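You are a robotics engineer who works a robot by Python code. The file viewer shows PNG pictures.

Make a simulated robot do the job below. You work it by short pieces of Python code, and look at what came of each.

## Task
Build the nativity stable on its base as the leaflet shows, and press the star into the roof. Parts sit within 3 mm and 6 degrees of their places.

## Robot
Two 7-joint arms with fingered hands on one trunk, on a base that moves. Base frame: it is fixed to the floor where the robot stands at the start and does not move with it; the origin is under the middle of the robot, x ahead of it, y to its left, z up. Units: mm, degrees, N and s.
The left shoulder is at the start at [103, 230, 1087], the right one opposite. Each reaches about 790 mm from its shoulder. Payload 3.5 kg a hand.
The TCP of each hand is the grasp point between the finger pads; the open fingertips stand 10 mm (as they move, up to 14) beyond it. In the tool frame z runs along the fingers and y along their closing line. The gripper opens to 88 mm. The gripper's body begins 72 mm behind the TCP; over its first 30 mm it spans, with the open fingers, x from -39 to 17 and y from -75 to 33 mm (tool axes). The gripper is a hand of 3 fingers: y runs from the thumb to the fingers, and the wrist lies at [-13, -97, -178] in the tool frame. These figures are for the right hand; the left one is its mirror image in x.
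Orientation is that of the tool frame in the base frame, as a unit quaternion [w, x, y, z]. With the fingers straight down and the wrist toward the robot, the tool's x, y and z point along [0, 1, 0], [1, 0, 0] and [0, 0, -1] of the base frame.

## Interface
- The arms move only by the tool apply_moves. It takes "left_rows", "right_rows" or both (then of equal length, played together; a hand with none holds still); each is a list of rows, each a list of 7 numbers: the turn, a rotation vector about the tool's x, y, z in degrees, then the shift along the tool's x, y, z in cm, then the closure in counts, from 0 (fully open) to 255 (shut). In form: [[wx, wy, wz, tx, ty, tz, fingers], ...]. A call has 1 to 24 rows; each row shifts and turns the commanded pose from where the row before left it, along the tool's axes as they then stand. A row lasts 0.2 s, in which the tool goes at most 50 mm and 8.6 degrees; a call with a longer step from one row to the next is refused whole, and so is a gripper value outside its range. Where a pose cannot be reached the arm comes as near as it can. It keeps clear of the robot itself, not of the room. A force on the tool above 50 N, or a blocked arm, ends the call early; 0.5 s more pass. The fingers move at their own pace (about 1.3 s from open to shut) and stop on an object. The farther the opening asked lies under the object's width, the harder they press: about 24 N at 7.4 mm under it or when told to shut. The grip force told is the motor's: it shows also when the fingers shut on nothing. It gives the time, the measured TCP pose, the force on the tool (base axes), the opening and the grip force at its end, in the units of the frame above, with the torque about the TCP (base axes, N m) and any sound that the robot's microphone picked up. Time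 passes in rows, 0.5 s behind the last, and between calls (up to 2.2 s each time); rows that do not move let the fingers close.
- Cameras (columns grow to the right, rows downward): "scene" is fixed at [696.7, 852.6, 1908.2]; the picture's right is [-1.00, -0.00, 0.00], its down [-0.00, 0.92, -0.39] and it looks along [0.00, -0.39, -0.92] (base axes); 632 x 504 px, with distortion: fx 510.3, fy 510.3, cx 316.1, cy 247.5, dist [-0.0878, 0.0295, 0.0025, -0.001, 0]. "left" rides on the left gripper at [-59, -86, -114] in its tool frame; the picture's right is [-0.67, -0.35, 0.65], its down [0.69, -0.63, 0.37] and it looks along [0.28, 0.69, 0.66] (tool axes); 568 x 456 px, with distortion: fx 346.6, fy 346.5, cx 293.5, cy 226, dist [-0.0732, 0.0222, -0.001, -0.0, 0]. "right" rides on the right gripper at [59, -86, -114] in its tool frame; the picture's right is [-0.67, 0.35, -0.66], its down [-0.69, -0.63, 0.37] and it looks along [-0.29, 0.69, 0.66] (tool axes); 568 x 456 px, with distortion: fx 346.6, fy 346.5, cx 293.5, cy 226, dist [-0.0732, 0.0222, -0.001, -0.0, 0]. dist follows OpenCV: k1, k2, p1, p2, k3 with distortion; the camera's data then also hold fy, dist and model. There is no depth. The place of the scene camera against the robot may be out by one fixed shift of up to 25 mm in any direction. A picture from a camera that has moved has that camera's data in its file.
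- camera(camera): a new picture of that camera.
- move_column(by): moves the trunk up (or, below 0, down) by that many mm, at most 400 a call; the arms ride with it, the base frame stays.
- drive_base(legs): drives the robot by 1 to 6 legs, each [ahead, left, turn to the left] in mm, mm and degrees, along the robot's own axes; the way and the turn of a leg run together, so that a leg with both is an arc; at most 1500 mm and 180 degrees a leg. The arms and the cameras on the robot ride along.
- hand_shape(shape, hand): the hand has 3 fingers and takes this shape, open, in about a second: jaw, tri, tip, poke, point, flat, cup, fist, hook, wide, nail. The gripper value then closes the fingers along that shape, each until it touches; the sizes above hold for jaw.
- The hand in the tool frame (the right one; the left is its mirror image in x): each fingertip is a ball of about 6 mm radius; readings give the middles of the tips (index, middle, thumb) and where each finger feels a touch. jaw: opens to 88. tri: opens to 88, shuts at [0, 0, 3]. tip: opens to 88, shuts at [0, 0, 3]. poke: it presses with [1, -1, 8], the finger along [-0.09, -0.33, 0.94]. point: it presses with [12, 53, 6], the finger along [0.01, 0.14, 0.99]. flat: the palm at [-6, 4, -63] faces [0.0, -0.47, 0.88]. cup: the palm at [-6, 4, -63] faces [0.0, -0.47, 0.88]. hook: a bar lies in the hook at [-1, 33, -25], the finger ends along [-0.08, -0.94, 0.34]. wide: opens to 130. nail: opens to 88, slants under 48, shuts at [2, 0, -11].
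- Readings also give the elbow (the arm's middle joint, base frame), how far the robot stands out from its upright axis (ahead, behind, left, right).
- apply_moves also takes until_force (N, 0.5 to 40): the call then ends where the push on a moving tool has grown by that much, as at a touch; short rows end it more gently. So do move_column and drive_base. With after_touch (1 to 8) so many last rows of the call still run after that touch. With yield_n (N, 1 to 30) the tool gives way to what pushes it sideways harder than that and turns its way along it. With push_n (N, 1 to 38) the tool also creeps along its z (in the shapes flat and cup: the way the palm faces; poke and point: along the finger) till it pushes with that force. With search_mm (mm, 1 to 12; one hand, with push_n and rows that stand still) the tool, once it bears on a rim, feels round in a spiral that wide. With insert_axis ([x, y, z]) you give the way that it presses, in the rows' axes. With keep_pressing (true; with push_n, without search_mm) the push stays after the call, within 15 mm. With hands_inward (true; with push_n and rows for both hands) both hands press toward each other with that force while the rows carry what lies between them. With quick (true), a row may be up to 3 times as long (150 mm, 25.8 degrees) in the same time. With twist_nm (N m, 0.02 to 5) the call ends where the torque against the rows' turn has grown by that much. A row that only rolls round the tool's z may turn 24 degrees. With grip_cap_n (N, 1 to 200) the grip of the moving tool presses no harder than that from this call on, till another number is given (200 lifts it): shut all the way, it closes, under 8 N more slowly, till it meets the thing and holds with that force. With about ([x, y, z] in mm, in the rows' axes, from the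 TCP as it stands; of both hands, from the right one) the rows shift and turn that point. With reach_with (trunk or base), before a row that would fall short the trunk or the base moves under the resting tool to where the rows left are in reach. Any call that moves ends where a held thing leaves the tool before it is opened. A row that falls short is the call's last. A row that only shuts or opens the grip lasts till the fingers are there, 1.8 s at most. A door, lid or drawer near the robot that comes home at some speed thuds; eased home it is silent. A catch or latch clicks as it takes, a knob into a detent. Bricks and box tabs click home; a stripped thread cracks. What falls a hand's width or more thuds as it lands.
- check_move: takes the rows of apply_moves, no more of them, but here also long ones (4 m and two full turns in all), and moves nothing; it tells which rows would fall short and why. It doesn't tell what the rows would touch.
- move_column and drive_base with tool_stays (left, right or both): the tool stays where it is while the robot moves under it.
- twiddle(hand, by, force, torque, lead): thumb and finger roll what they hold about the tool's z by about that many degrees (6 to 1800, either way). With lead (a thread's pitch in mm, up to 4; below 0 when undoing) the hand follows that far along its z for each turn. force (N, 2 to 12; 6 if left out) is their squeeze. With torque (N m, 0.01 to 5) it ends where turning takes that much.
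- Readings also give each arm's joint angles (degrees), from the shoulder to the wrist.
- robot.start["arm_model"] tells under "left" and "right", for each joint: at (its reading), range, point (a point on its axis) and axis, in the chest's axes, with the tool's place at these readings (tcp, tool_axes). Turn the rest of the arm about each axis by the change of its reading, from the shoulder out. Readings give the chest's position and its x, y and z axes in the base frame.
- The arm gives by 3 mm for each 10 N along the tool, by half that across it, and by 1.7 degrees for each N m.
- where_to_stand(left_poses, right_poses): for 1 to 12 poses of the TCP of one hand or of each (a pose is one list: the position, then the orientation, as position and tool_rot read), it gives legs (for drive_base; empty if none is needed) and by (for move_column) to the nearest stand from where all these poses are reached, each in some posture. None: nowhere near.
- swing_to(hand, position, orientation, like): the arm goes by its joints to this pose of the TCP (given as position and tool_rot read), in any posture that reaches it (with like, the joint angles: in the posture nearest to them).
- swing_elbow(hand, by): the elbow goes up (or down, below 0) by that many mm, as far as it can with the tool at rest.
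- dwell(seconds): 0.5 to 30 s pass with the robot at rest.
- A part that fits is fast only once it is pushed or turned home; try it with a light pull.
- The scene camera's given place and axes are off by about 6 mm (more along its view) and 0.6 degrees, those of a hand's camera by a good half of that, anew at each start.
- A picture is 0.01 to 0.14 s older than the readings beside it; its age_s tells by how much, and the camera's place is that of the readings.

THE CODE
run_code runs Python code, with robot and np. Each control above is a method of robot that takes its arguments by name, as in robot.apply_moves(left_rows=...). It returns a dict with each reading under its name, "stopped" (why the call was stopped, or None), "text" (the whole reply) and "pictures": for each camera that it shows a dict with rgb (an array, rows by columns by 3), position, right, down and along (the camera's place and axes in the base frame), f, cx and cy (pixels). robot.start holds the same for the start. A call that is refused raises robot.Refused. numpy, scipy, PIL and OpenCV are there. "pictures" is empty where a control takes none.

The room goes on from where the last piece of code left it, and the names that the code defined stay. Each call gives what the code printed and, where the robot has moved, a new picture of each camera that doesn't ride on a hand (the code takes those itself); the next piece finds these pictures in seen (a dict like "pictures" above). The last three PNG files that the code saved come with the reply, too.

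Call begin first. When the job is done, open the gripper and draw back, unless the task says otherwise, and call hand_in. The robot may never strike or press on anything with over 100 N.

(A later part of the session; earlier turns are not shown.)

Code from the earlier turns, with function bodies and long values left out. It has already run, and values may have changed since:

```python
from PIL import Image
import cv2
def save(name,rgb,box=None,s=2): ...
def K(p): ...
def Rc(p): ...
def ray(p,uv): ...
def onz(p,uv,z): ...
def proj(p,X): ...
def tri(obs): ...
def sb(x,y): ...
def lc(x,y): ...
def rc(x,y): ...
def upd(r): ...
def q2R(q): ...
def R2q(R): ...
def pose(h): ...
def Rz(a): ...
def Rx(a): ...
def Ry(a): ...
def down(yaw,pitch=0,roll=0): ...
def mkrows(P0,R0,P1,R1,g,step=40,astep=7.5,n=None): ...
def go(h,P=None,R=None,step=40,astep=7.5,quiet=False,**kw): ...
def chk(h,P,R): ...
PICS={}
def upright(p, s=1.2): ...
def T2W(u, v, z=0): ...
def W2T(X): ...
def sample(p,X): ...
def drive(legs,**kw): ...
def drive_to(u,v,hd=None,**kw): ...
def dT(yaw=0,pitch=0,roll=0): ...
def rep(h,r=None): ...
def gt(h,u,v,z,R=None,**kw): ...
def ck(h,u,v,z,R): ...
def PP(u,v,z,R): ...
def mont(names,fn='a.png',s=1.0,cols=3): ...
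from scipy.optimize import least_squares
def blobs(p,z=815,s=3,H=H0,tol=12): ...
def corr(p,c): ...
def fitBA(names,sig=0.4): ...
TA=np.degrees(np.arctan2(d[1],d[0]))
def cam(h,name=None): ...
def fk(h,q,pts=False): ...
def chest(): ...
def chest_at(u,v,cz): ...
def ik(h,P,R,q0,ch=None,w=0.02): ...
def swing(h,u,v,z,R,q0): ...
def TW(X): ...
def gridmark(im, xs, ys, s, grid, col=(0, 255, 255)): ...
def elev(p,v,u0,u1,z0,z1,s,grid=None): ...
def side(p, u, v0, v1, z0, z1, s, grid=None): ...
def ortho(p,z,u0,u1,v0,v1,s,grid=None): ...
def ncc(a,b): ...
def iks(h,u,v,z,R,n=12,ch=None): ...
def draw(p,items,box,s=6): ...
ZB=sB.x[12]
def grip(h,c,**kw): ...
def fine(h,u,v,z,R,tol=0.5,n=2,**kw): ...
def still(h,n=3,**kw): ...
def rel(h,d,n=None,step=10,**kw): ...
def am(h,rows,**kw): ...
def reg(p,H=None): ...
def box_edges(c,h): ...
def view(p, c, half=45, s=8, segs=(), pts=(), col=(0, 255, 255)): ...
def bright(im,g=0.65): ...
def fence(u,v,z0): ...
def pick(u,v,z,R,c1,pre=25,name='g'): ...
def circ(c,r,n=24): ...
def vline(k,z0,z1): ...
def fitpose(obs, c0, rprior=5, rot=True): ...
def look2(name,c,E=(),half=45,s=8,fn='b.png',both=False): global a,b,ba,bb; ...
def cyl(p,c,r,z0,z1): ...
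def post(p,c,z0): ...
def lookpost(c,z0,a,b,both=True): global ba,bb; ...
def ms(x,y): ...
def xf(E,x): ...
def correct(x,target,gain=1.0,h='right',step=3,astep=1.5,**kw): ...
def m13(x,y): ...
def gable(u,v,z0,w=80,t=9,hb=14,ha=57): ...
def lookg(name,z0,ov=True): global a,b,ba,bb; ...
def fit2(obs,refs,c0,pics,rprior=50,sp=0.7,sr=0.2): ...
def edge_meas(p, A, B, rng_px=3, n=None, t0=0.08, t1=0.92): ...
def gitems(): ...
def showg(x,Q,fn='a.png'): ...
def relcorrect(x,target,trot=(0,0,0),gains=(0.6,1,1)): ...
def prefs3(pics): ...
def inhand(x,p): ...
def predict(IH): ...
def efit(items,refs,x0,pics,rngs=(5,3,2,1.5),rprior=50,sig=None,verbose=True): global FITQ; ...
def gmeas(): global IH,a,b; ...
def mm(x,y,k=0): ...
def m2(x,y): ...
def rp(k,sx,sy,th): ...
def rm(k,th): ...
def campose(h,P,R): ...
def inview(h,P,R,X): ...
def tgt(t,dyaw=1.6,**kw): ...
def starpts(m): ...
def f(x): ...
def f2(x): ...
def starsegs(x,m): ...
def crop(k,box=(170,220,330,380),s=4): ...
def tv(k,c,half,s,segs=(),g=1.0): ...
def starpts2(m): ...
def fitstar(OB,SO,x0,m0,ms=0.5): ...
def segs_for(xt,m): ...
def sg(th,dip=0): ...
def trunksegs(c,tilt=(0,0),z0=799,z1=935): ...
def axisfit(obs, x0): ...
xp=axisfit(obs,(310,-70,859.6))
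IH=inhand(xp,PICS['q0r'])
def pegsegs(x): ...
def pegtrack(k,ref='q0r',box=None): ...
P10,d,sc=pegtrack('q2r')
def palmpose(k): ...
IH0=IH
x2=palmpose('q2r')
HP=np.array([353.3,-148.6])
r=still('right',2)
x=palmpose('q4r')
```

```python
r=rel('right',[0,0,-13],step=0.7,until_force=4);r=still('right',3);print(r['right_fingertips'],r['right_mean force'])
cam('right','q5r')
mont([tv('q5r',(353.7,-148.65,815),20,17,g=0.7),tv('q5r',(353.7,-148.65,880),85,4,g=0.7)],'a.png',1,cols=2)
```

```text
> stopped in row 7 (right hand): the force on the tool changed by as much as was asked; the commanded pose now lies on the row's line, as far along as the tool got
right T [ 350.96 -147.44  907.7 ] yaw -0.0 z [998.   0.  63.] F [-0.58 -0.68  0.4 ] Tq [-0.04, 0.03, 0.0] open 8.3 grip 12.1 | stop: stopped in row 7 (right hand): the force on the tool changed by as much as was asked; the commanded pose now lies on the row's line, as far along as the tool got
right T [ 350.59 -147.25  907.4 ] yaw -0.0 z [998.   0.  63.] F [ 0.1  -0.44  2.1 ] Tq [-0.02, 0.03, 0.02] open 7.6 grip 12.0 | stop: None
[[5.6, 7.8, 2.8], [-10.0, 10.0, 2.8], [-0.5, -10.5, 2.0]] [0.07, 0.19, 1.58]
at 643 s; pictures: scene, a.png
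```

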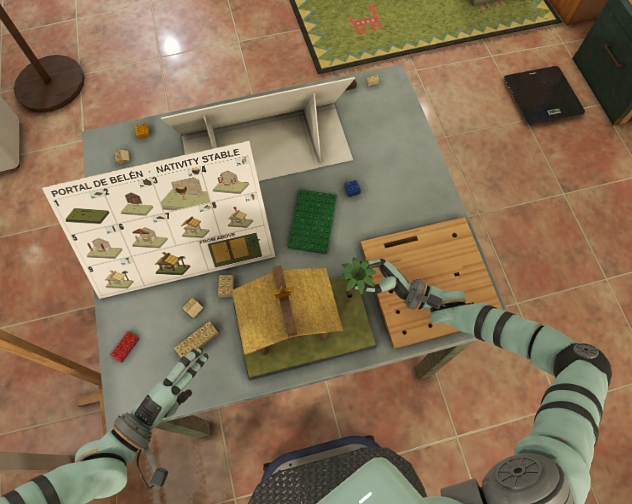

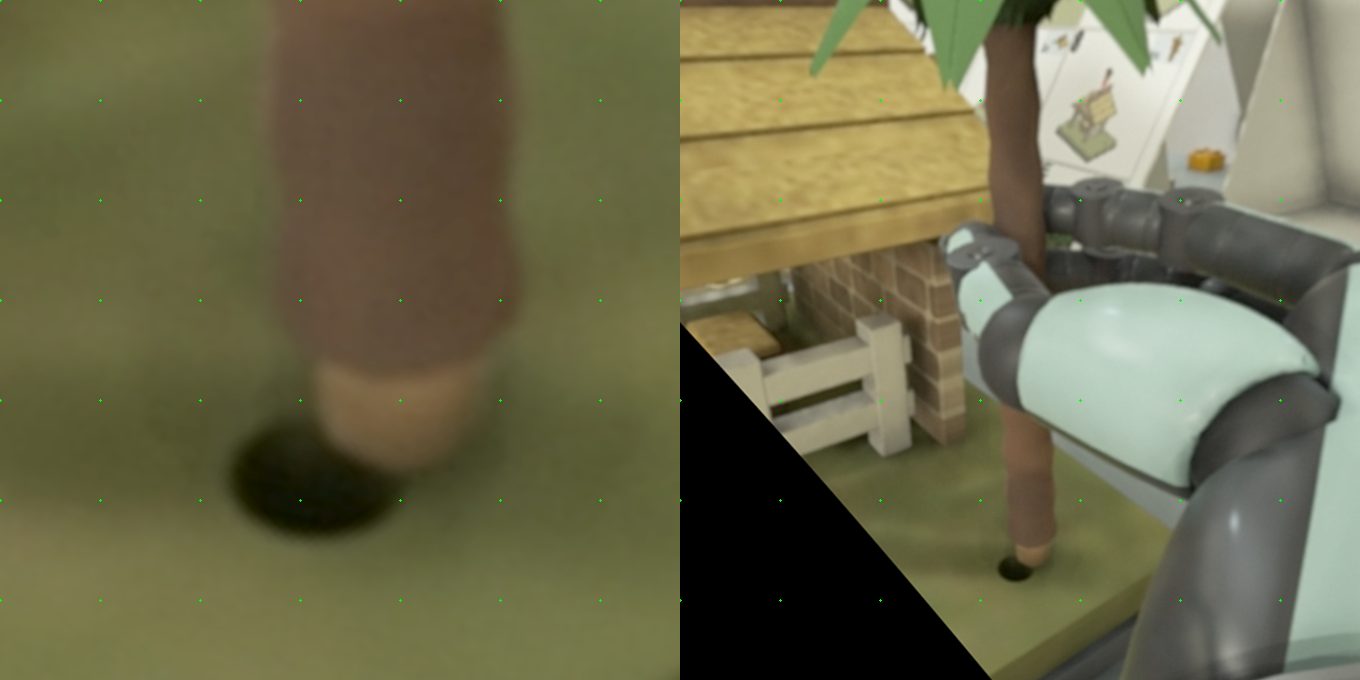

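```python
def holefind(p):
    s=10;im=ortho(p,ZB,341.7,365.7,-160.65,-136.65,s).astype(float)
    L=im.sum(2);bg=np.median(L[:, :20]);rg_=(im[...,0]-im[...,1])/(L+30)
    dark=(L<0.42*np.median(L)).astype(np.uint8)
    cs,_=cv2.findContours(dark,cv2.RETR_EXTERNAL,cv2.CHAIN_APPROX_NONE)
    if not cs: return None
    c=max(cs,key=len)[:,0,:].astype(float);U=365.7-c[:,0]/s;V=-160.65+c[:,1]/s;Q=np.c_[U,V]
    hull=cv2.convexHull(c.astype(np.float32),returnPoints=False).ravel()
    peg=cv2.dilate((rg_>0.02).astype(np.uint8),np.ones((13,13),np.uint8))
    ok=np.array([i for i in hull if not peg[int(c[i,1]),int(c[i,0])]])
    if len(ok)<5: ok=hull
    f=lambda x: np.r_[np.linalg.norm(Q[ok]-x,axis=1)-4.9,(x-[353.7,-148.65])*0.03]
    r=least_squares(f,[353.7,-148.65],loss='soft_l1',f_scale=0.3);return r.x,len(ok),np.std(r.fun[:-2])
for k in ['q1r','q2r','q3r','q4r','q5r']: print(k,holefind(PICS[k]),palmpose(k)[:2]-holefind(PICS[k])[0])
rel('right',[0,0,4],n=3);r=still('right',2);print(r['right_fingertips'])
cam('right','q6r');x=palmpose('q6r');print(holefind(PICS['q6r']))
```

```text
q1r palm [ 348.18 -145.44  820.72    0.51    3.17    0.  ] match 0.98
q1r (array([ 352.79, -148.43]), 28, np.float64(0.07826231135678477)) [-4.61  3.  ]
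q2r palm [ 347.83 -146.44  820.72   -0.06    3.37    0.  ] match 0.99
q2r (array([ 352.89, -148.4 ]), 23, np.float64(0.08927621164503421)) [-5.06  1.97]
q3r palm [ 354.02 -148.66  810.6    -0.43   -0.08    0.  ] match 0.98
q3r (array([ 351.45, -147.35]), 26, np.float64(0.1538254703895313)) [ 2.57 -1.31]
q4r palm [ 354.54 -148.29  807.2    -0.66   -1.21    0.  ] match 0.97
q4r (array([ 352.84, -147.12]), 26, np.float64(0.22249480244050385)) [ 1.7  -1.17]
q5r palm [ 354.06 -153.57  806.82   -3.57   -1.78    0.  ] match 0.98
q5r (array([ 352.44, -145.84]), 24, np.float64(0.1269641823353721)) [ 1.63 -7.73]
right T [ 350.42 -145.87  910.5 ] yaw 0.1 z [998.   1.  62.] F [ 0.36  0.63 -0.7 ] Tq [0.0, -0.02, 0.0] open 7.5 grip 11.9 | stop: None
right T [ 350.32 -145.84  910.6 ] yaw -0.0 z [998.   0.  66.] F [ 0.27  0.24 -0.4 ] Tq [0.02, -0.01, 0.02] open 7.5 grip 12.3 | stop: None
[[4.9, 7.6, 3.0], [-10.1, 9.2, 2.8], [1.3, -10.9, 2.4]]
q6r palm [ 351.72 -150.12  810.01   -2.41   -0.6     0.  ] match 0.97
(array([ 352.41, -148.54]), 18, np.float64(0.059448901257471425))
at 644 s; pictures: scene
```

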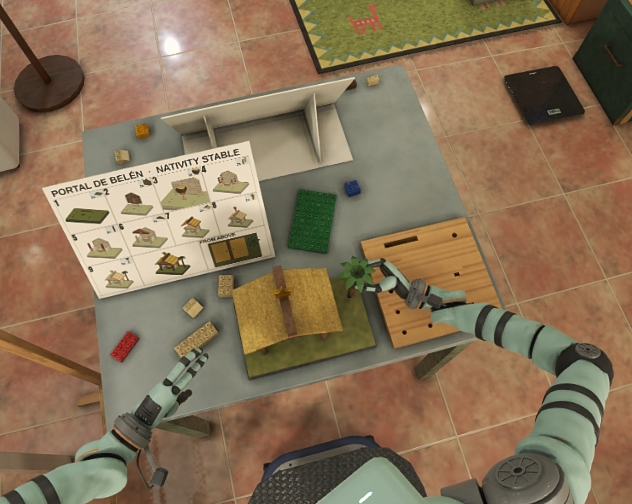

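```python
BIAS=np.array([0.9,-0.65])
def meas():
    cam('right','qq');x=palmpose('qq');h=holefind(PICS['qq']);e=x[:2]-h[0]-BIAS;print('   e',e,'hole',h[0],h[1],'z',x[2]);return x,e
x,e=meas()
correct(x,(x[0]-e[0],x[1]-e[1],809.5),step=1.5,astep=1,quiet=True)
ok=False
for i in range(5):
    x,e=meas()
    if np.linalg.norm(e)<0.75 and x[2]<809.3: ok=True;break
    r=rel('right',[-0.8*e[0],-0.8*e[1],min(0,808.6-x[2])],n=2,until_force=2.5)
    if r['stopped']: break
PICS['q7r']=PICS['qq']
if ok:
    r=rel('right',[0,0,-12],step=0.8,until_force=2.5)
r=still('right',2);print(ok,r['right_fingertips'],r['right_mean force'])
cam('right','q8r')
mont([tv(k,(353.7,-148.65,815),20,17,g=0.7) for k in ('q7r','q8r')],'a.png',1,cols=2)
```

```text
qq palm [ 351.84 -150.13  810.01   -2.42   -0.66    0.  ] match 0.98
   e [-1.42 -0.99] hole [ 352.36 -148.49] 15 z 810.0096096272522
to [ 352.91 -149.11  910.19]
qq palm [ 352.14 -146.8   809.51    2.21    1.      0.  ] match 0.97
   e [-0.32  1.08] hole [ 351.56 -147.23] 12 z 809.5089886069816
right T [ 353.97 -151.9   910.1 ] yaw -0.0 z [999.  -3.  55.] F [-0.12  0.34  0.7 ] Tq [-0.01, 0.01, 0.02] open 7.5 grip 11.9 | stop: None
qq palm [ 353.31 -148.29  809.51    2.07    0.57    0.  ] match 0.97
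   e [-0.3   0.17] hole [ 352.71 -147.8 ] 19 z 809.5070453845848
right T [ 356.11 -152.43  908.5 ] yaw 0.1 z [998.  -1.  58.] F [0.63 0.05 0.2 ] Tq [0.01, 0.02, 0.02] open 7.5 grip 12.0 | stop: None
qq palm [ 353.59 -148.9   807.91    2.03    1.63    0.  ] match 0.97
   e [ 0.59 -1.42] hole [ 352.1  -146.82] 21 z 807.9102994836861
right T [ 354.29 -150.63  907.6 ] yaw -0.0 z [999.  -3.  55.] F [-0.39  0.1   0.2 ] Tq [-0.03, 0.03, -0.02] open 7.5 grip 12.2 | stop: None
qq palm [ 352.87 -148.48  807.      1.25    1.01    0.  ] match 0.97
   e [ 0.39 -0.28] hole [ 351.57 -147.55] 24 z 807.0039082896008
right T [ 354.72 -149.71  895.6 ] yaw 0.1 z [998.  -1.  58.] F [-0.39  0.51 -0.3 ] Tq [-0.04, 0.04, 0.0] open 8.6 grip 12.0 | stop: None
right T [ 356.47 -150.97  895.9 ] yaw -0.0 z [999.  -3.  55.] F [2.69 0.47 1.5 ] Tq [0.03, 0.0, 0.02] open 6.3 grip 11.9 | stop: None
True [[4.3, 3.2, 2.1], [-8.8, 4.2, 1.2], [-0.1, -4.2, 0.5]] [1.68, 0.51, 0.34]
at 651 s; pictures: scene, a.png
```

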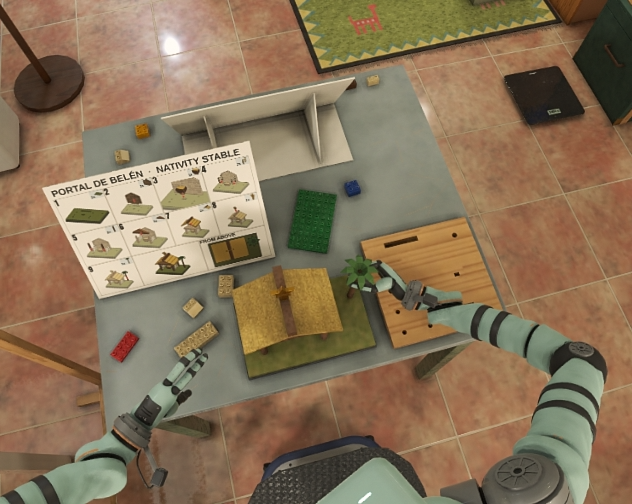

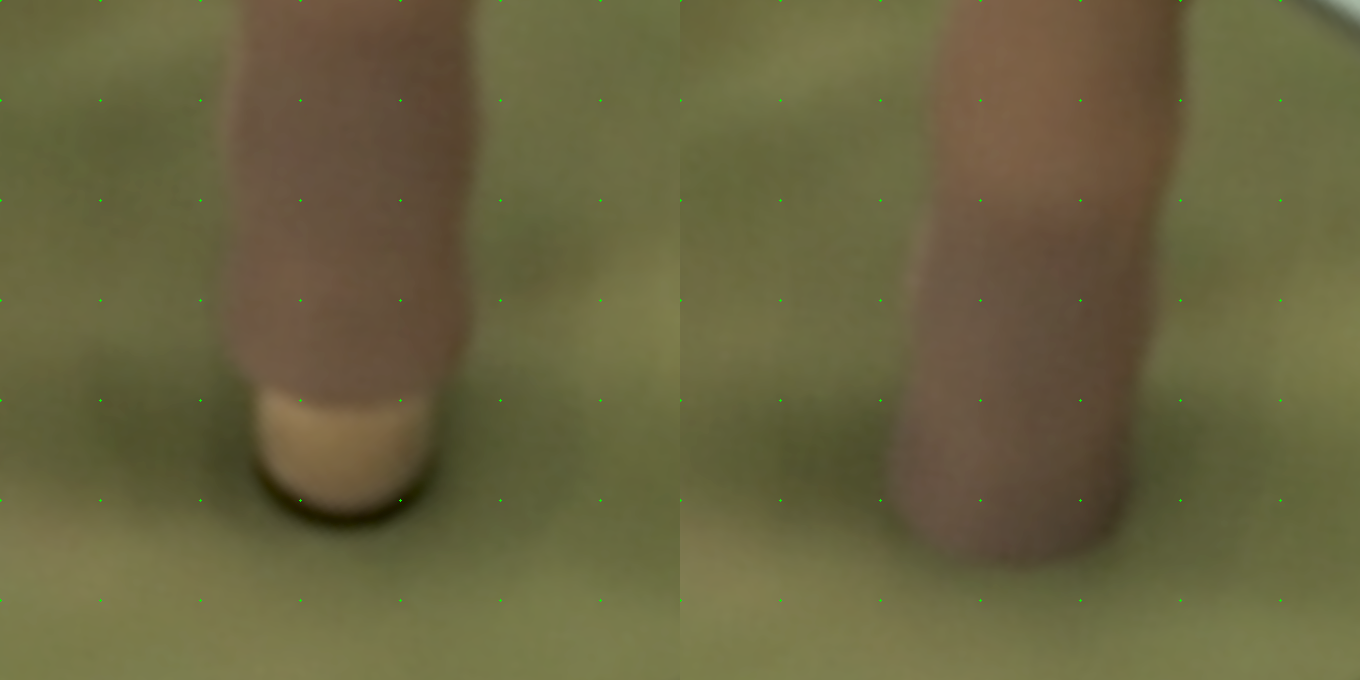

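```python
grip('right',195);grip('right',120);r=still('right',4);print(r['right_fingertips'],r.get('right_touch'),r['right_mean force'])
cam('right','q9r')
mont([tv(k,(353.7,-148.65,880),90,5,segs=trunksegs((353.2,-148.2),z0=806,z1=943),g=0.8)[:,150:750] for k in ('q8r','q9r')],'a.png',1,cols=2)
```

```text
right T [ 354.36 -150.76  894.7 ] yaw -0.0 z [999.  -3.  55.] F [-0.87  0.22 -1.  ] Tq [0.01, 0.0, -0.01] open 19.9 grip 0.2 | stop: None
right T [ 354.46 -150.78  894.7 ] yaw 0.1 z [998.  -1.  58.] F [-1.14 -0.03 -0.3 ] Tq [0.02, 0.01, 0.0] open 45.0 grip 0.1 | stop: None
right T [ 354.46 -150.78  894.7 ] yaw 0.1 z [998.  -1.  58.] F [ 0.22  0.46 -0.1 ] Tq [0.01, 0.02, 0.02] open 45.0 grip 0.0 | stop: None
[[4.7, 29.1, 3.7], [-9.2, 28.8, 3.8], [0.6, -29.9, 3.4]] None [0.15, -0.02, -0.2]
at 655 s; pictures: scene, a.png
```

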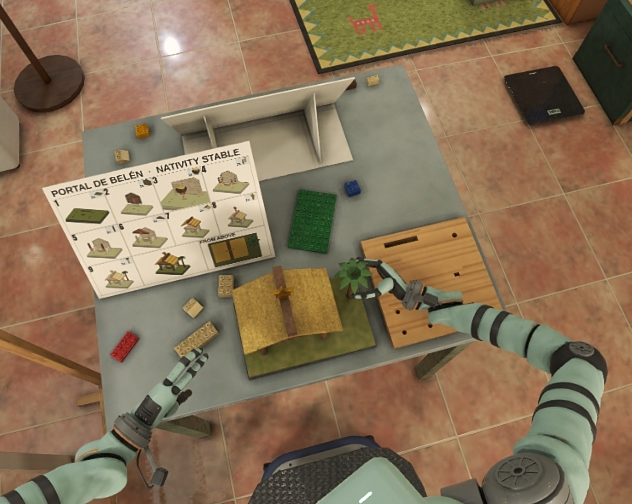

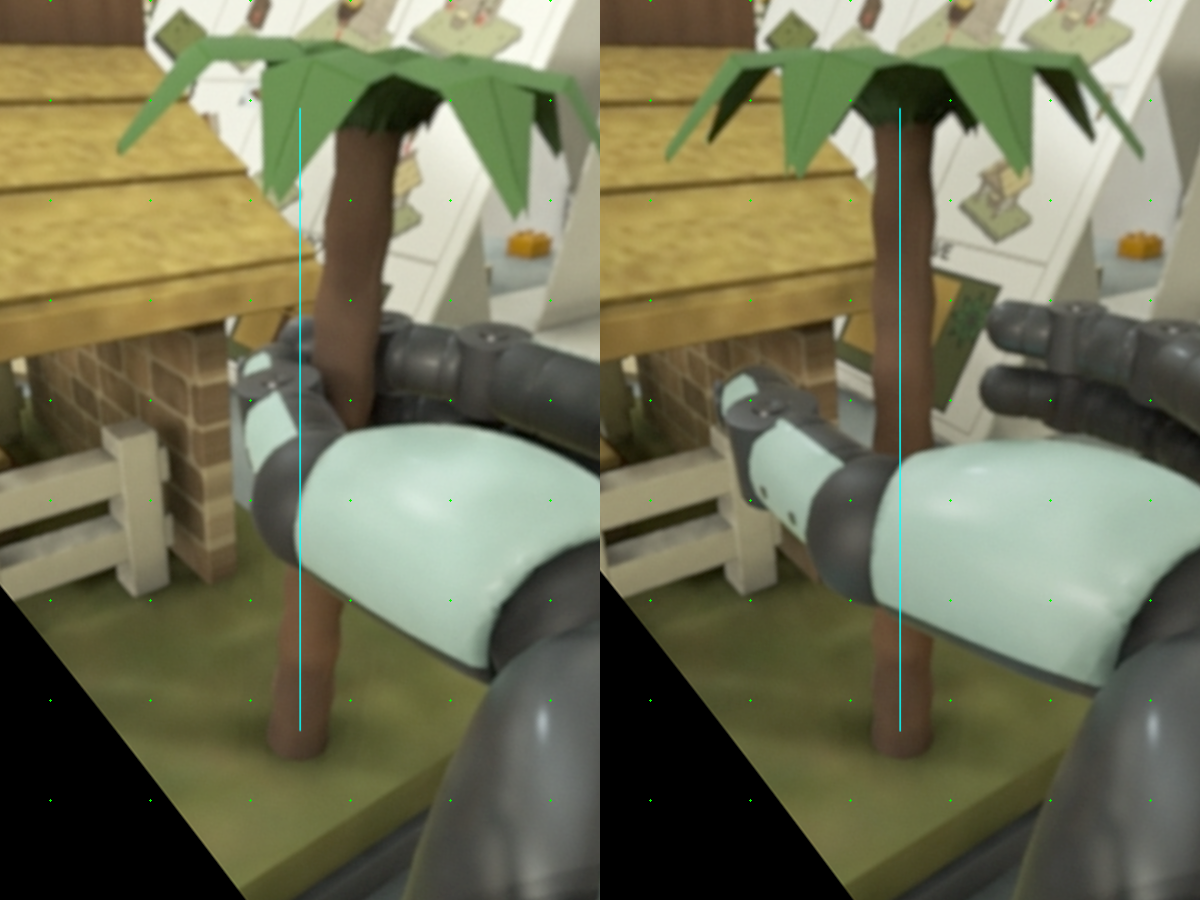

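```python
def zc(k,box,s):
    im=Image.fromarray(PICS[k]['rgb']).crop(box);return np.array(im.resize((im.width*s,im.height*s),Image.BICUBIC))
a=zc('sl3',(150,30,300,180),5);b=zc('t8r',(50,110,200,260),5)
g=lambda im:(255*(im/255.)**0.55).astype(np.uint8)
mont([g(a),g(b)],'a.png',1,cols=2)
print([k for k in PICS])
```

```text
['leaf1', 'leaf2', 'leaf3', 'r0', 'r1', 'r2', 'r3', 'r4', 'r5', 'r6', 'r7', 'r8', 'r9', 'r10', 'r11', 's0', 's1', 's2', 's3', 'b0', 'b1', 'b2', 'b3', 'b4', 'b5', 'b6', 'b7', 'l0', 'l1', 'l2', 'l3', 'l4', 'l5', 'l6', 'l7', 'w0', 'w1', 'wg0', 'wg0l', 'wg1', 'wg2', 'wg3', 'wp0', 'wp0l', 'wp1', 'wp1l', 'wp2', 'wp2l', 'wp3', 'wp3l', 'wp4', 'wp4l', 'wp5', 'wp5l', 'm0', 'm1', 'mg0', 'mg1', 'mg2', 'mp0', 'mp0l', 'mp1', 'mp1l', 'mp2', 'mp2l', 'f0', 'f1', 'fg0', 'fg1', 'fg2', 'fp0', 'fp0l', 'fp1', 'fp1l', 'fp2', 'fp2l', 'fq0', 'fq0l', 'fq1', 'fq1l', 'fq2', 'fq2l', 'p0', 'pg0', 'pg1', 'pg2', 'pg2l', 'pp0', 'pp0l', 'pp1', 'pp1l', 'pp2', 'pp2l', 'pp3l', 'pp3', 'tipv', 'pq0', 'pq0l', 'pq1', 'pq1l', 'pq2', 'pq2l', 'pq3l', 'pq3', 'g0', 'g1', 'gg0', 'gg1', 'gg2', 'gg3', 'gg4', 'gg5', 'gg6', 'gg7', 'gh0', 'gh1', 'gu0', 'gu0l', 'gp0', 'gp0l', 'gp1', 'gp1l', 'gp2', 'gp2l', 'gp3', 'gp3l', 'o0', 'o1', 'o2', 'og0', 'og1', 'og2', 'og3', 'ou0', 'ou0l', 'ov0', 'ov0l', 'ov1', 'ov1l', 'ro1', 'ro1r', 'ro2s', 'ro2', 'ro3', 'ro4', 'ro5', 'ro6', 'ro7', 'sl0', 'sl1', 'sl2', 'sl3', 's4', 's5', 's6', 's7', 's8', 's9', 's10', 's11', 't0l', 't0r', 't1l', 't1r', 't2l', 't2r', 't3l', 't3r', 't4l', 't4r', 't5l', 't5r', 't6l', 't6r', 't7l', 't8l', 't8r', 'p1', 'p2', 'p3', 'p4', 'p5', 'p6', 'p7', 'q0l', 'q0r', 'q1r', 'q1l', 'q2r', 'q2l', 'qq', 'q3r', 'q4r', 'q5r', 'q6r', 'q7r', 'q8r', 'q9r']
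at 655 s; pictures: a.png
```

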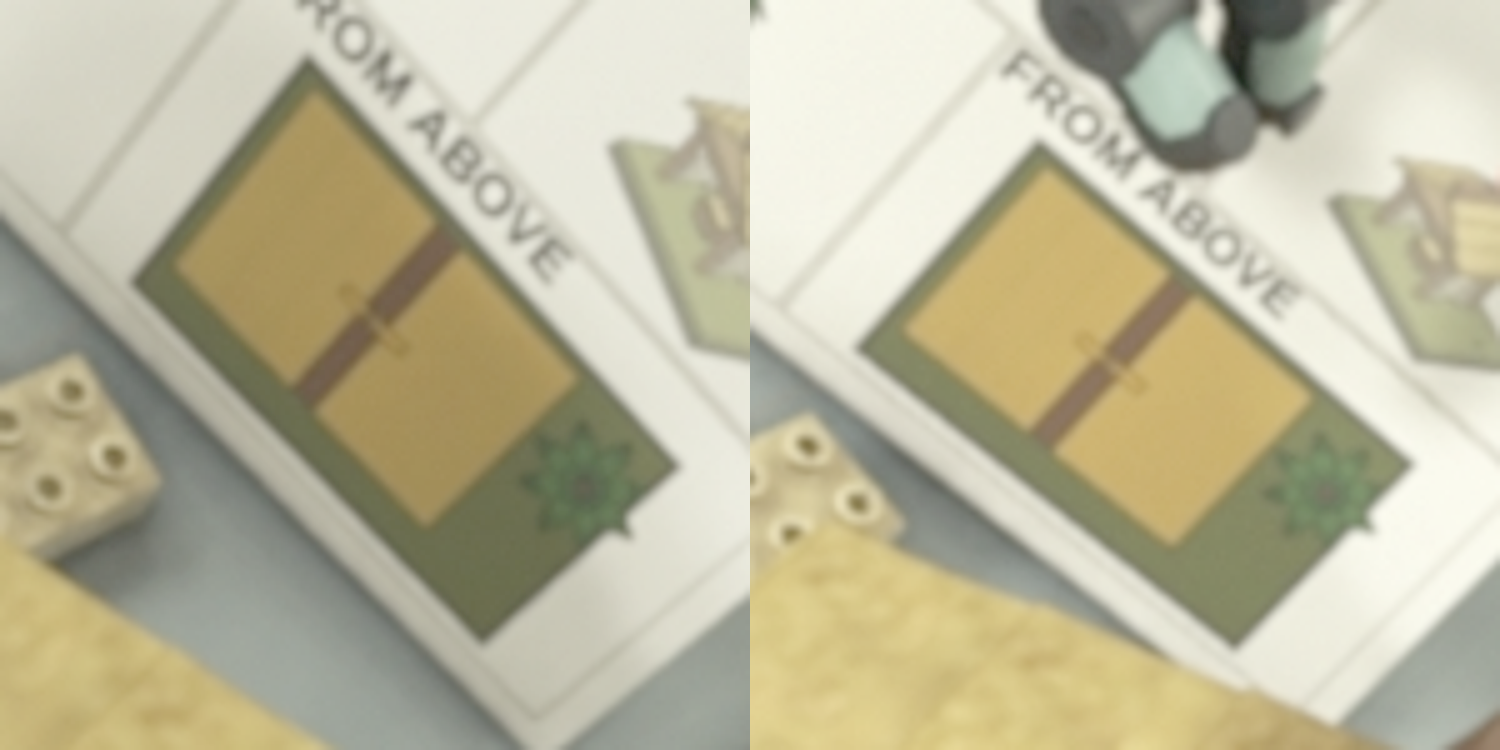

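```python
TRK=np.array([353.3,-148.5,896.])
def gpos(th):
    Rt=Rz(-TA)@sg(th);return TRK-Rt@np.array([0,-1.3,2.0])
fine('right',*gpos(84),sg(84),step=3,astep=2)
still('right');cam('right','u0')
def leafsegs(phi,c=(353.3,-148.5),z=934.7,r=39.5):
    return [(np.array([c[0]+r*np.cos(a),c[1]+r*np.sin(a),z]),np.array([c[0]+r*np.cos(a),c[1]+r*np.sin(a),z-4])) for a in np.radians(phi+45*np.arange(8))]+trunksegs(c,z0=806,z1=943)
a=tv('u0',(353.3,-148.5,925),60,10,segs=leafsegs(-11.7),g=0.8)[250:850]
b=tv('p5',(69.8,-234.8,917),60,10,segs=leafsegs(0,(69.5,-234.8),927),g=0.8)[250:850]
mont([a,b],'a.png',1,cols=1)
```

```text
right T [ 351.57 -151.61  898.2 ] yaw -6.0 z [ 994. -105.   -1.] F [-0.05  0.22  1.3 ] Tq [0.0, 0.03, -0.01] open 45.0 grip 0.1 | stop: None
right T [ 351.09 -151.49  898.6 ] yaw -6.0 z [ 994. -105.   -1.] F [-0.07  0.95 -0.5 ] Tq [0.02, 0.04, 0.0] open 45.0 grip 0.1 | stop: None
at 658 s; pictures: scene, a.png
```

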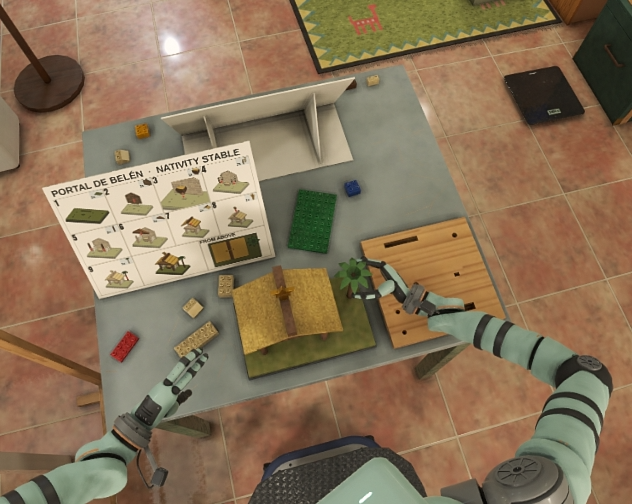

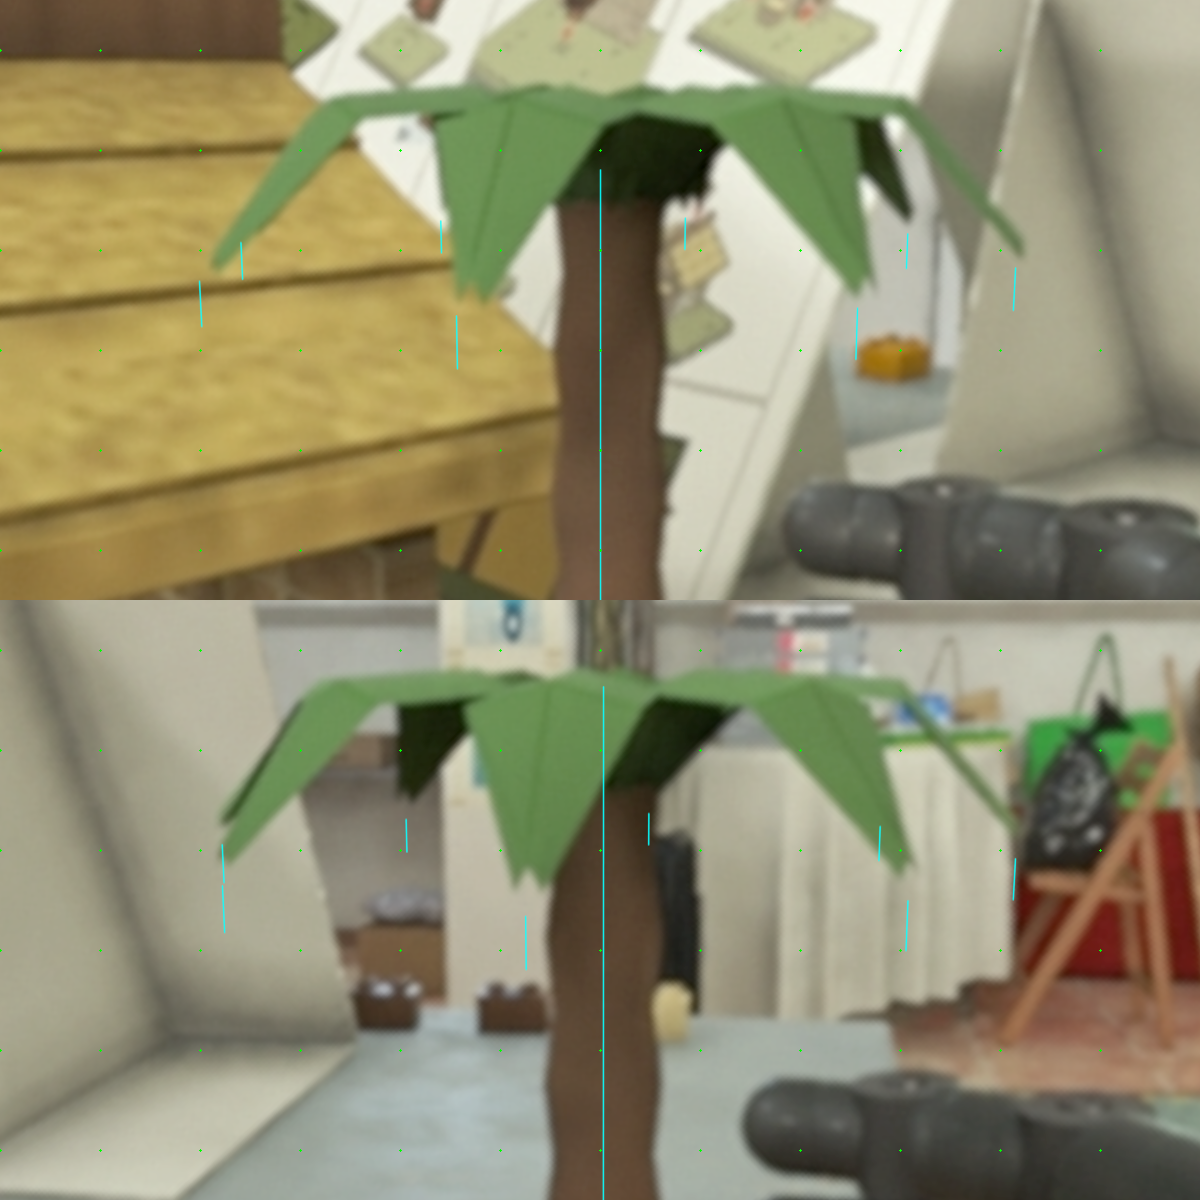

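```python
gt('right',*gpos(84),sg(84),step=2)
grip('right',200)
r=grip('right',255,grip_cap_n=6);print(r.get('right_touch'),r['right_fingertips'])
r=am('right',[[11/6,0,0,0,0,0,255]]*6,about=[0,-1.3,2.0],until_force=5);rep('right');print(r.get('right_touch'),r['right_fingertips'])
cam('right','u1')
grip('right',195);grip('right',120);still('right');cam('right','u2')
mont([tv(k,(353.3,-148.5,925),60,10,segs=leafsegs(0,z=936),g=0.8)[250:850] for k in('u1','u2')],'a.png',1,cols=1)
```

```text
right T [ 351.06 -149.94  894.2 ] yaw -5.9 z [ 995. -102.    7.] F [ 1.14  0.03 -1.8 ] Tq [-0.02, 0.0, 0.02] open 45.0 grip 0.2 | stop: None
right T [ 351.16 -149.96  894.3 ] yaw -5.9 z [ 995. -102.    7.] F [-0.05 -0.19  1.  ] Tq [-0.02, -0.03, 0.03] open 18.9 grip 0.0 | stop: None
right T [ 351.16 -149.96  894.4 ] yaw -5.9 z [ 995. -102.    7.] F [ 0.22 -0.36  1.  ] Tq [-0.01, 0.0, -0.02] open 8.2 grip 6.5 | stop: None
[[5.9, 6.4, 3.0], [-8.4, 5.7, 2.7], [-0.2, -6.8, 3.0]] [[5.3, 9.6, 4.0], [-9.0, 9.6, 2.8], [0.2, -10.8, 1.9]]
right T [ 350.86 -148.24  893.8 ] yaw 4.9 z [996.  85.  10.] F [ 0.15 -0.24 -0.3 ] Tq [0.0, -0.01, 0.0] open 8.2 grip 6.1 | stop: None
[[5.0, 4.9, 2.4], [-8.9, 6.9, 3.3], [0.1, -6.8, 2.7]] [[4.6, 9.0, 4.1], [-9.0, 9.6, 2.8], [0.2, -10.8, 1.9]]
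right T [ 351.08 -148.19  893.5 ] yaw 4.9 z [996.  85.   7.] F [ 0.37 -0.61  0.1 ] Tq [0.0, -0.01, 0.01] open 19.8 grip 0.0 | stop: None
right T [ 351.08 -148.19  893.5 ] yaw 4.9 z [996.  85.   7.] F [-0.65 -0.15 -0.3 ] Tq [0.0, 0.01, 0.02] open 45.8 grip 0.1 | stop: None
right T [ 351.08 -148.19  893.5 ] yaw 4.9 z [996.  85.   7.] F [ 0.22  0.46 -0.6 ] Tq [0.02, 0.0, 0.0] open 46.0 grip 0.1 | stop: None
at 666 s; pictures: scene, a.png
```

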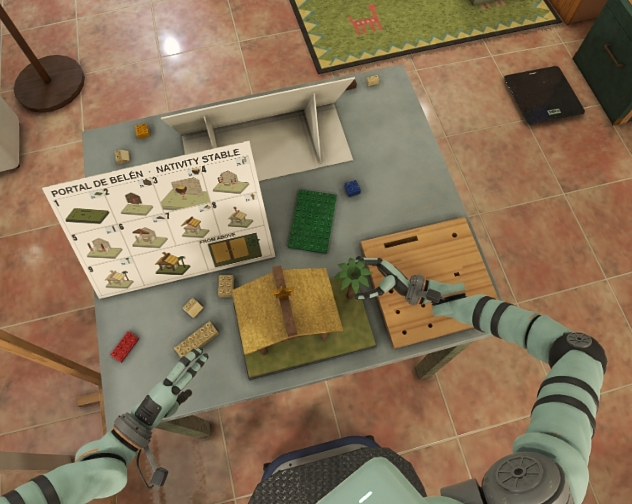

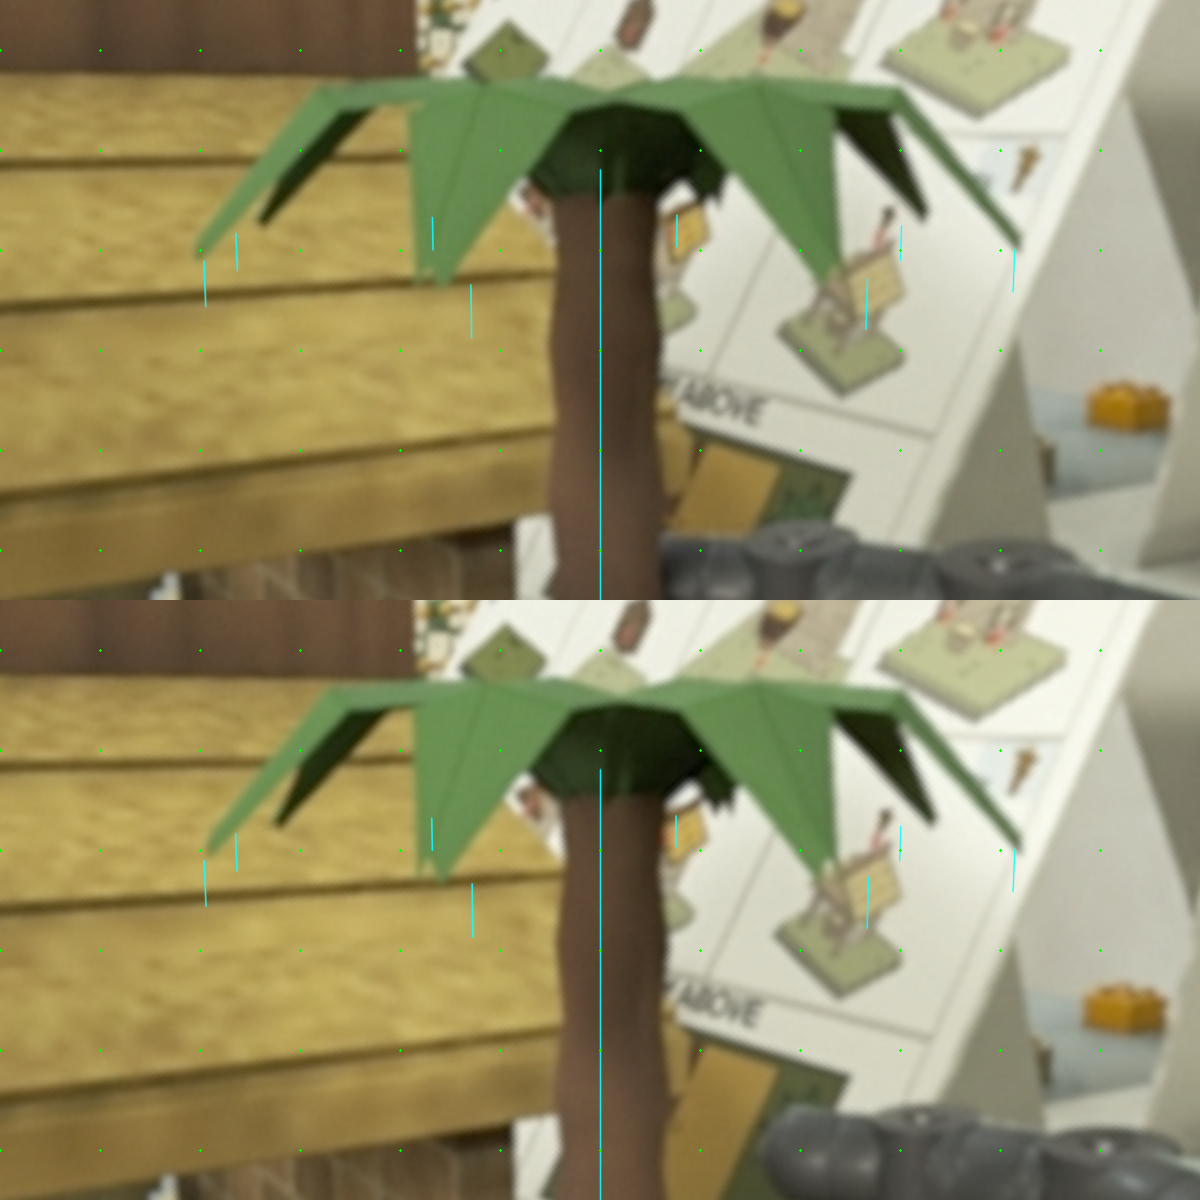

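```python
fine('right',*gpos(84),sg(84),step=2,astep=2)
grip('right',200)
r=grip('right',255,grip_cap_n=6);print(r.get('right_touch'),r['right_fingertips'])
cam('right','u3')
r=am('right',[[2,0,0,0,0,0,255]]*4,about=[0,-1.3,2.0],until_force=5);rep('right');print(r.get('right_touch'),r['right_fingertips'])
cam('right','u4')
mont([tv(k,(353.3,-148.5,925),60,10,segs=leafsegs(0,z=936),g=0.8)[250:850] for k in('u3','u4')],'a.png',1,cols=1)
```

```text
right T [ 350.36 -150.28  896.9 ] yaw -6.4 z [ 994. -111.   -4.] F [ 0.36 -0.19 -1.2 ] Tq [0.0, -0.01, 0.01] open 46.0 grip 0.1 | stop: None
right T [ 350.6  -150.13  896.9 ] yaw -6.4 z [ 994. -111.   -4.] F [0.15 0.17 0.8 ] Tq [-0.01, -0.03, 0.02] open 20.5 grip 0.1 | stop: None
right T [ 350.5  -150.11  896.9 ] yaw -6.4 z [ 994. -111.   -4.] F [-0.46 -1.02  0.1 ] Tq [-0.02, -0.03, -0.01] open 6.5 grip 6.5 | stop: None
[[5.4, 4.7, 4.0], [-9.4, 5.3, 3.8], [-0.1, -6.2, 4.0]] [[5.7, 8.6, 3.4], [-9.3, 9.9, 4.0], [-0.6, -10.7, 3.4]]
right T [ 350.57 -150.23  896.7 ] yaw 1.6 z [1000.   28.   -0.] F [-0.46 -0.2   0.  ] Tq [-0.02, 0.0, 0.0] open 6.3 grip 5.9 | stop: None
[[5.5, 4.5, 3.6], [-10.1, 4.8, 4.1], [0.2, -6.7, 4.5]] [[5.7, 8.6, 3.4], [-10.3, 9.0, 3.5], [-0.6, -10.7, 3.4]]
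at 672 s; pictures: scene, a.png
```

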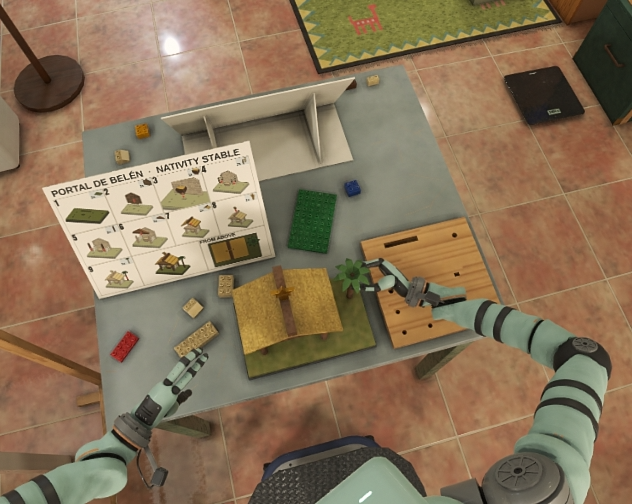

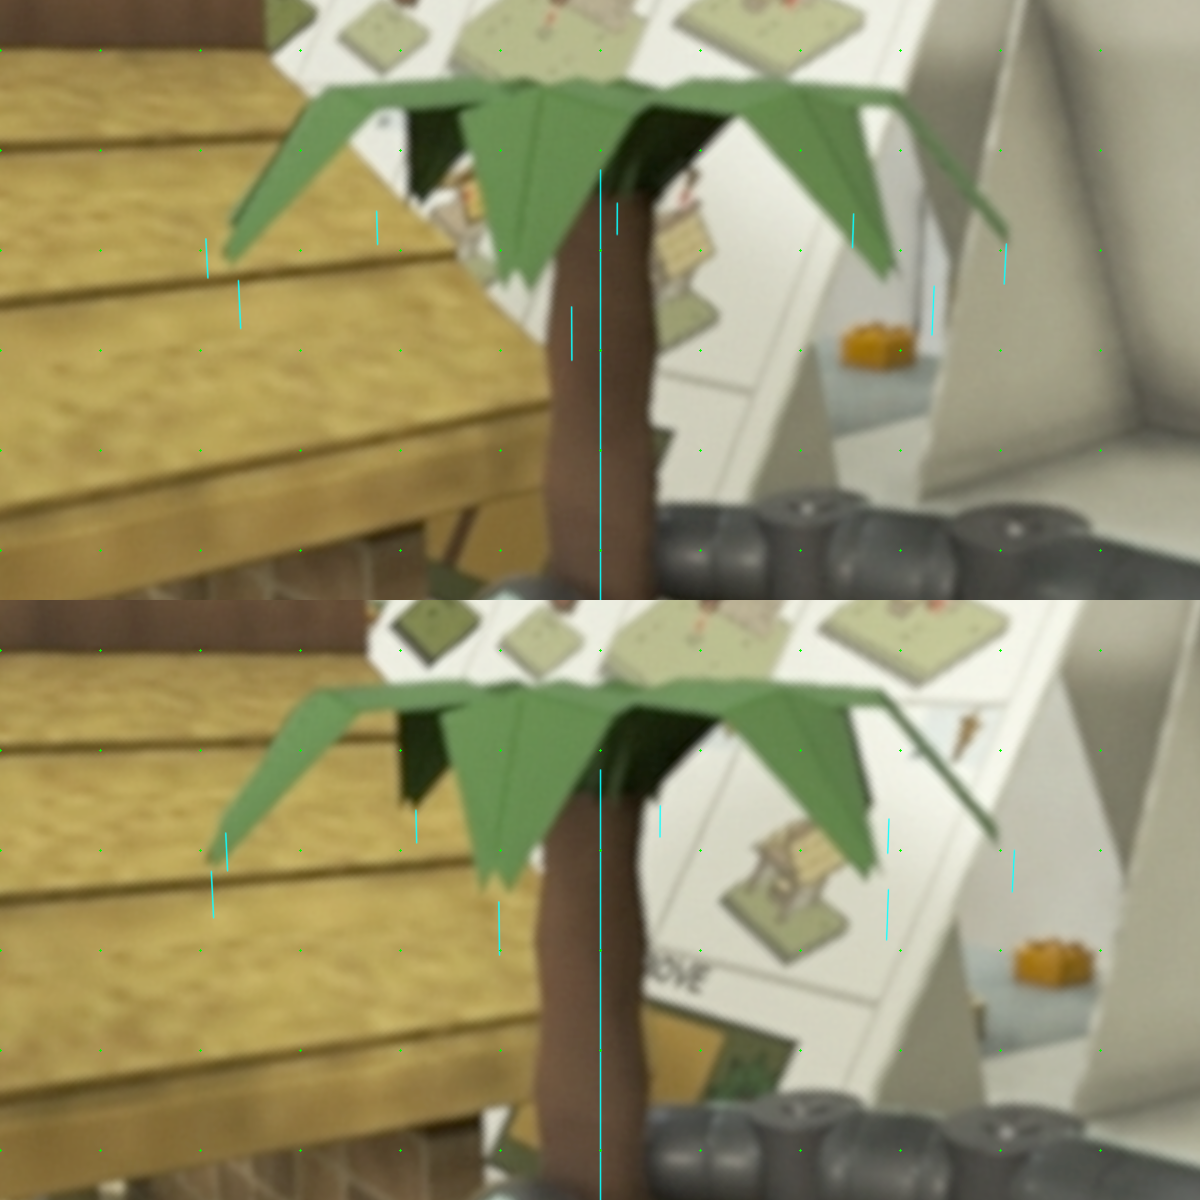

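```python
grip('right',200);grip('right',120);still('right');cam('right','u5')
r=rel('right',[-45,0,0],step=6,until_force=3)
if not r['stopped']:
    r=rel('right',[-50,20,15],step=15);still('right');cam('right','u6')
    a=tv('u5',(353.3,-148.5,925),60,10,segs=leafsegs(0,z=936),g=0.8)[250:850];save('a.png',a,None,1)
    save('b.png',PICS['u6']['rgb'],None,2)
```

```text
right T [ 350.7  -150.16  896.6 ] yaw 1.6 z [1000.   28.   -0.] F [ 1.14 -0.39 -0.3 ] Tq [0.0, -0.01, -0.03] open 15.5 grip 0.1 | stop: None
right T [ 350.7  -150.16  896.6 ] yaw 1.6 z [1000.   28.   -0.] F [-0.51  0.02  0.6 ] Tq [0.0, -0.03, 0.02] open 45.3 grip 0.1 | stop: None
right T [ 350.7  -150.16  896.6 ] yaw 1.6 z [1000.   28.   -0.] F [ 0.61 -0.05  0.4 ] Tq [0.02, 0.02, 0.02] open 45.4 grip 0.1 | stop: None
right T [ 304.39 -149.93  897.8 ] yaw 1.6 z [1000.   28.   -0.] F [0.19 0.36 0.  ] Tq [0.01, 0.0, -0.01] open 45.4 grip 0.1 | stop: None
right T [ 255.4  -128.12  911.5 ] yaw 1.6 z [1000.   28.   -0.] F [ 0.31  0.85 -0.3 ] Tq [0.02, 0.03, 0.0] open 45.4 grip 0.1 | stop: None
right T [ 255.57 -128.26  912.  ] yaw 1.6 z [1000.   28.   -0.] F [ 0.58 -0.56 -0.3 ] Tq [0.01, 0.02, 0.0] open 45.4 grip 0.1 | stop: None
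at 680 s; pictures: scene, a.png, b.png
```

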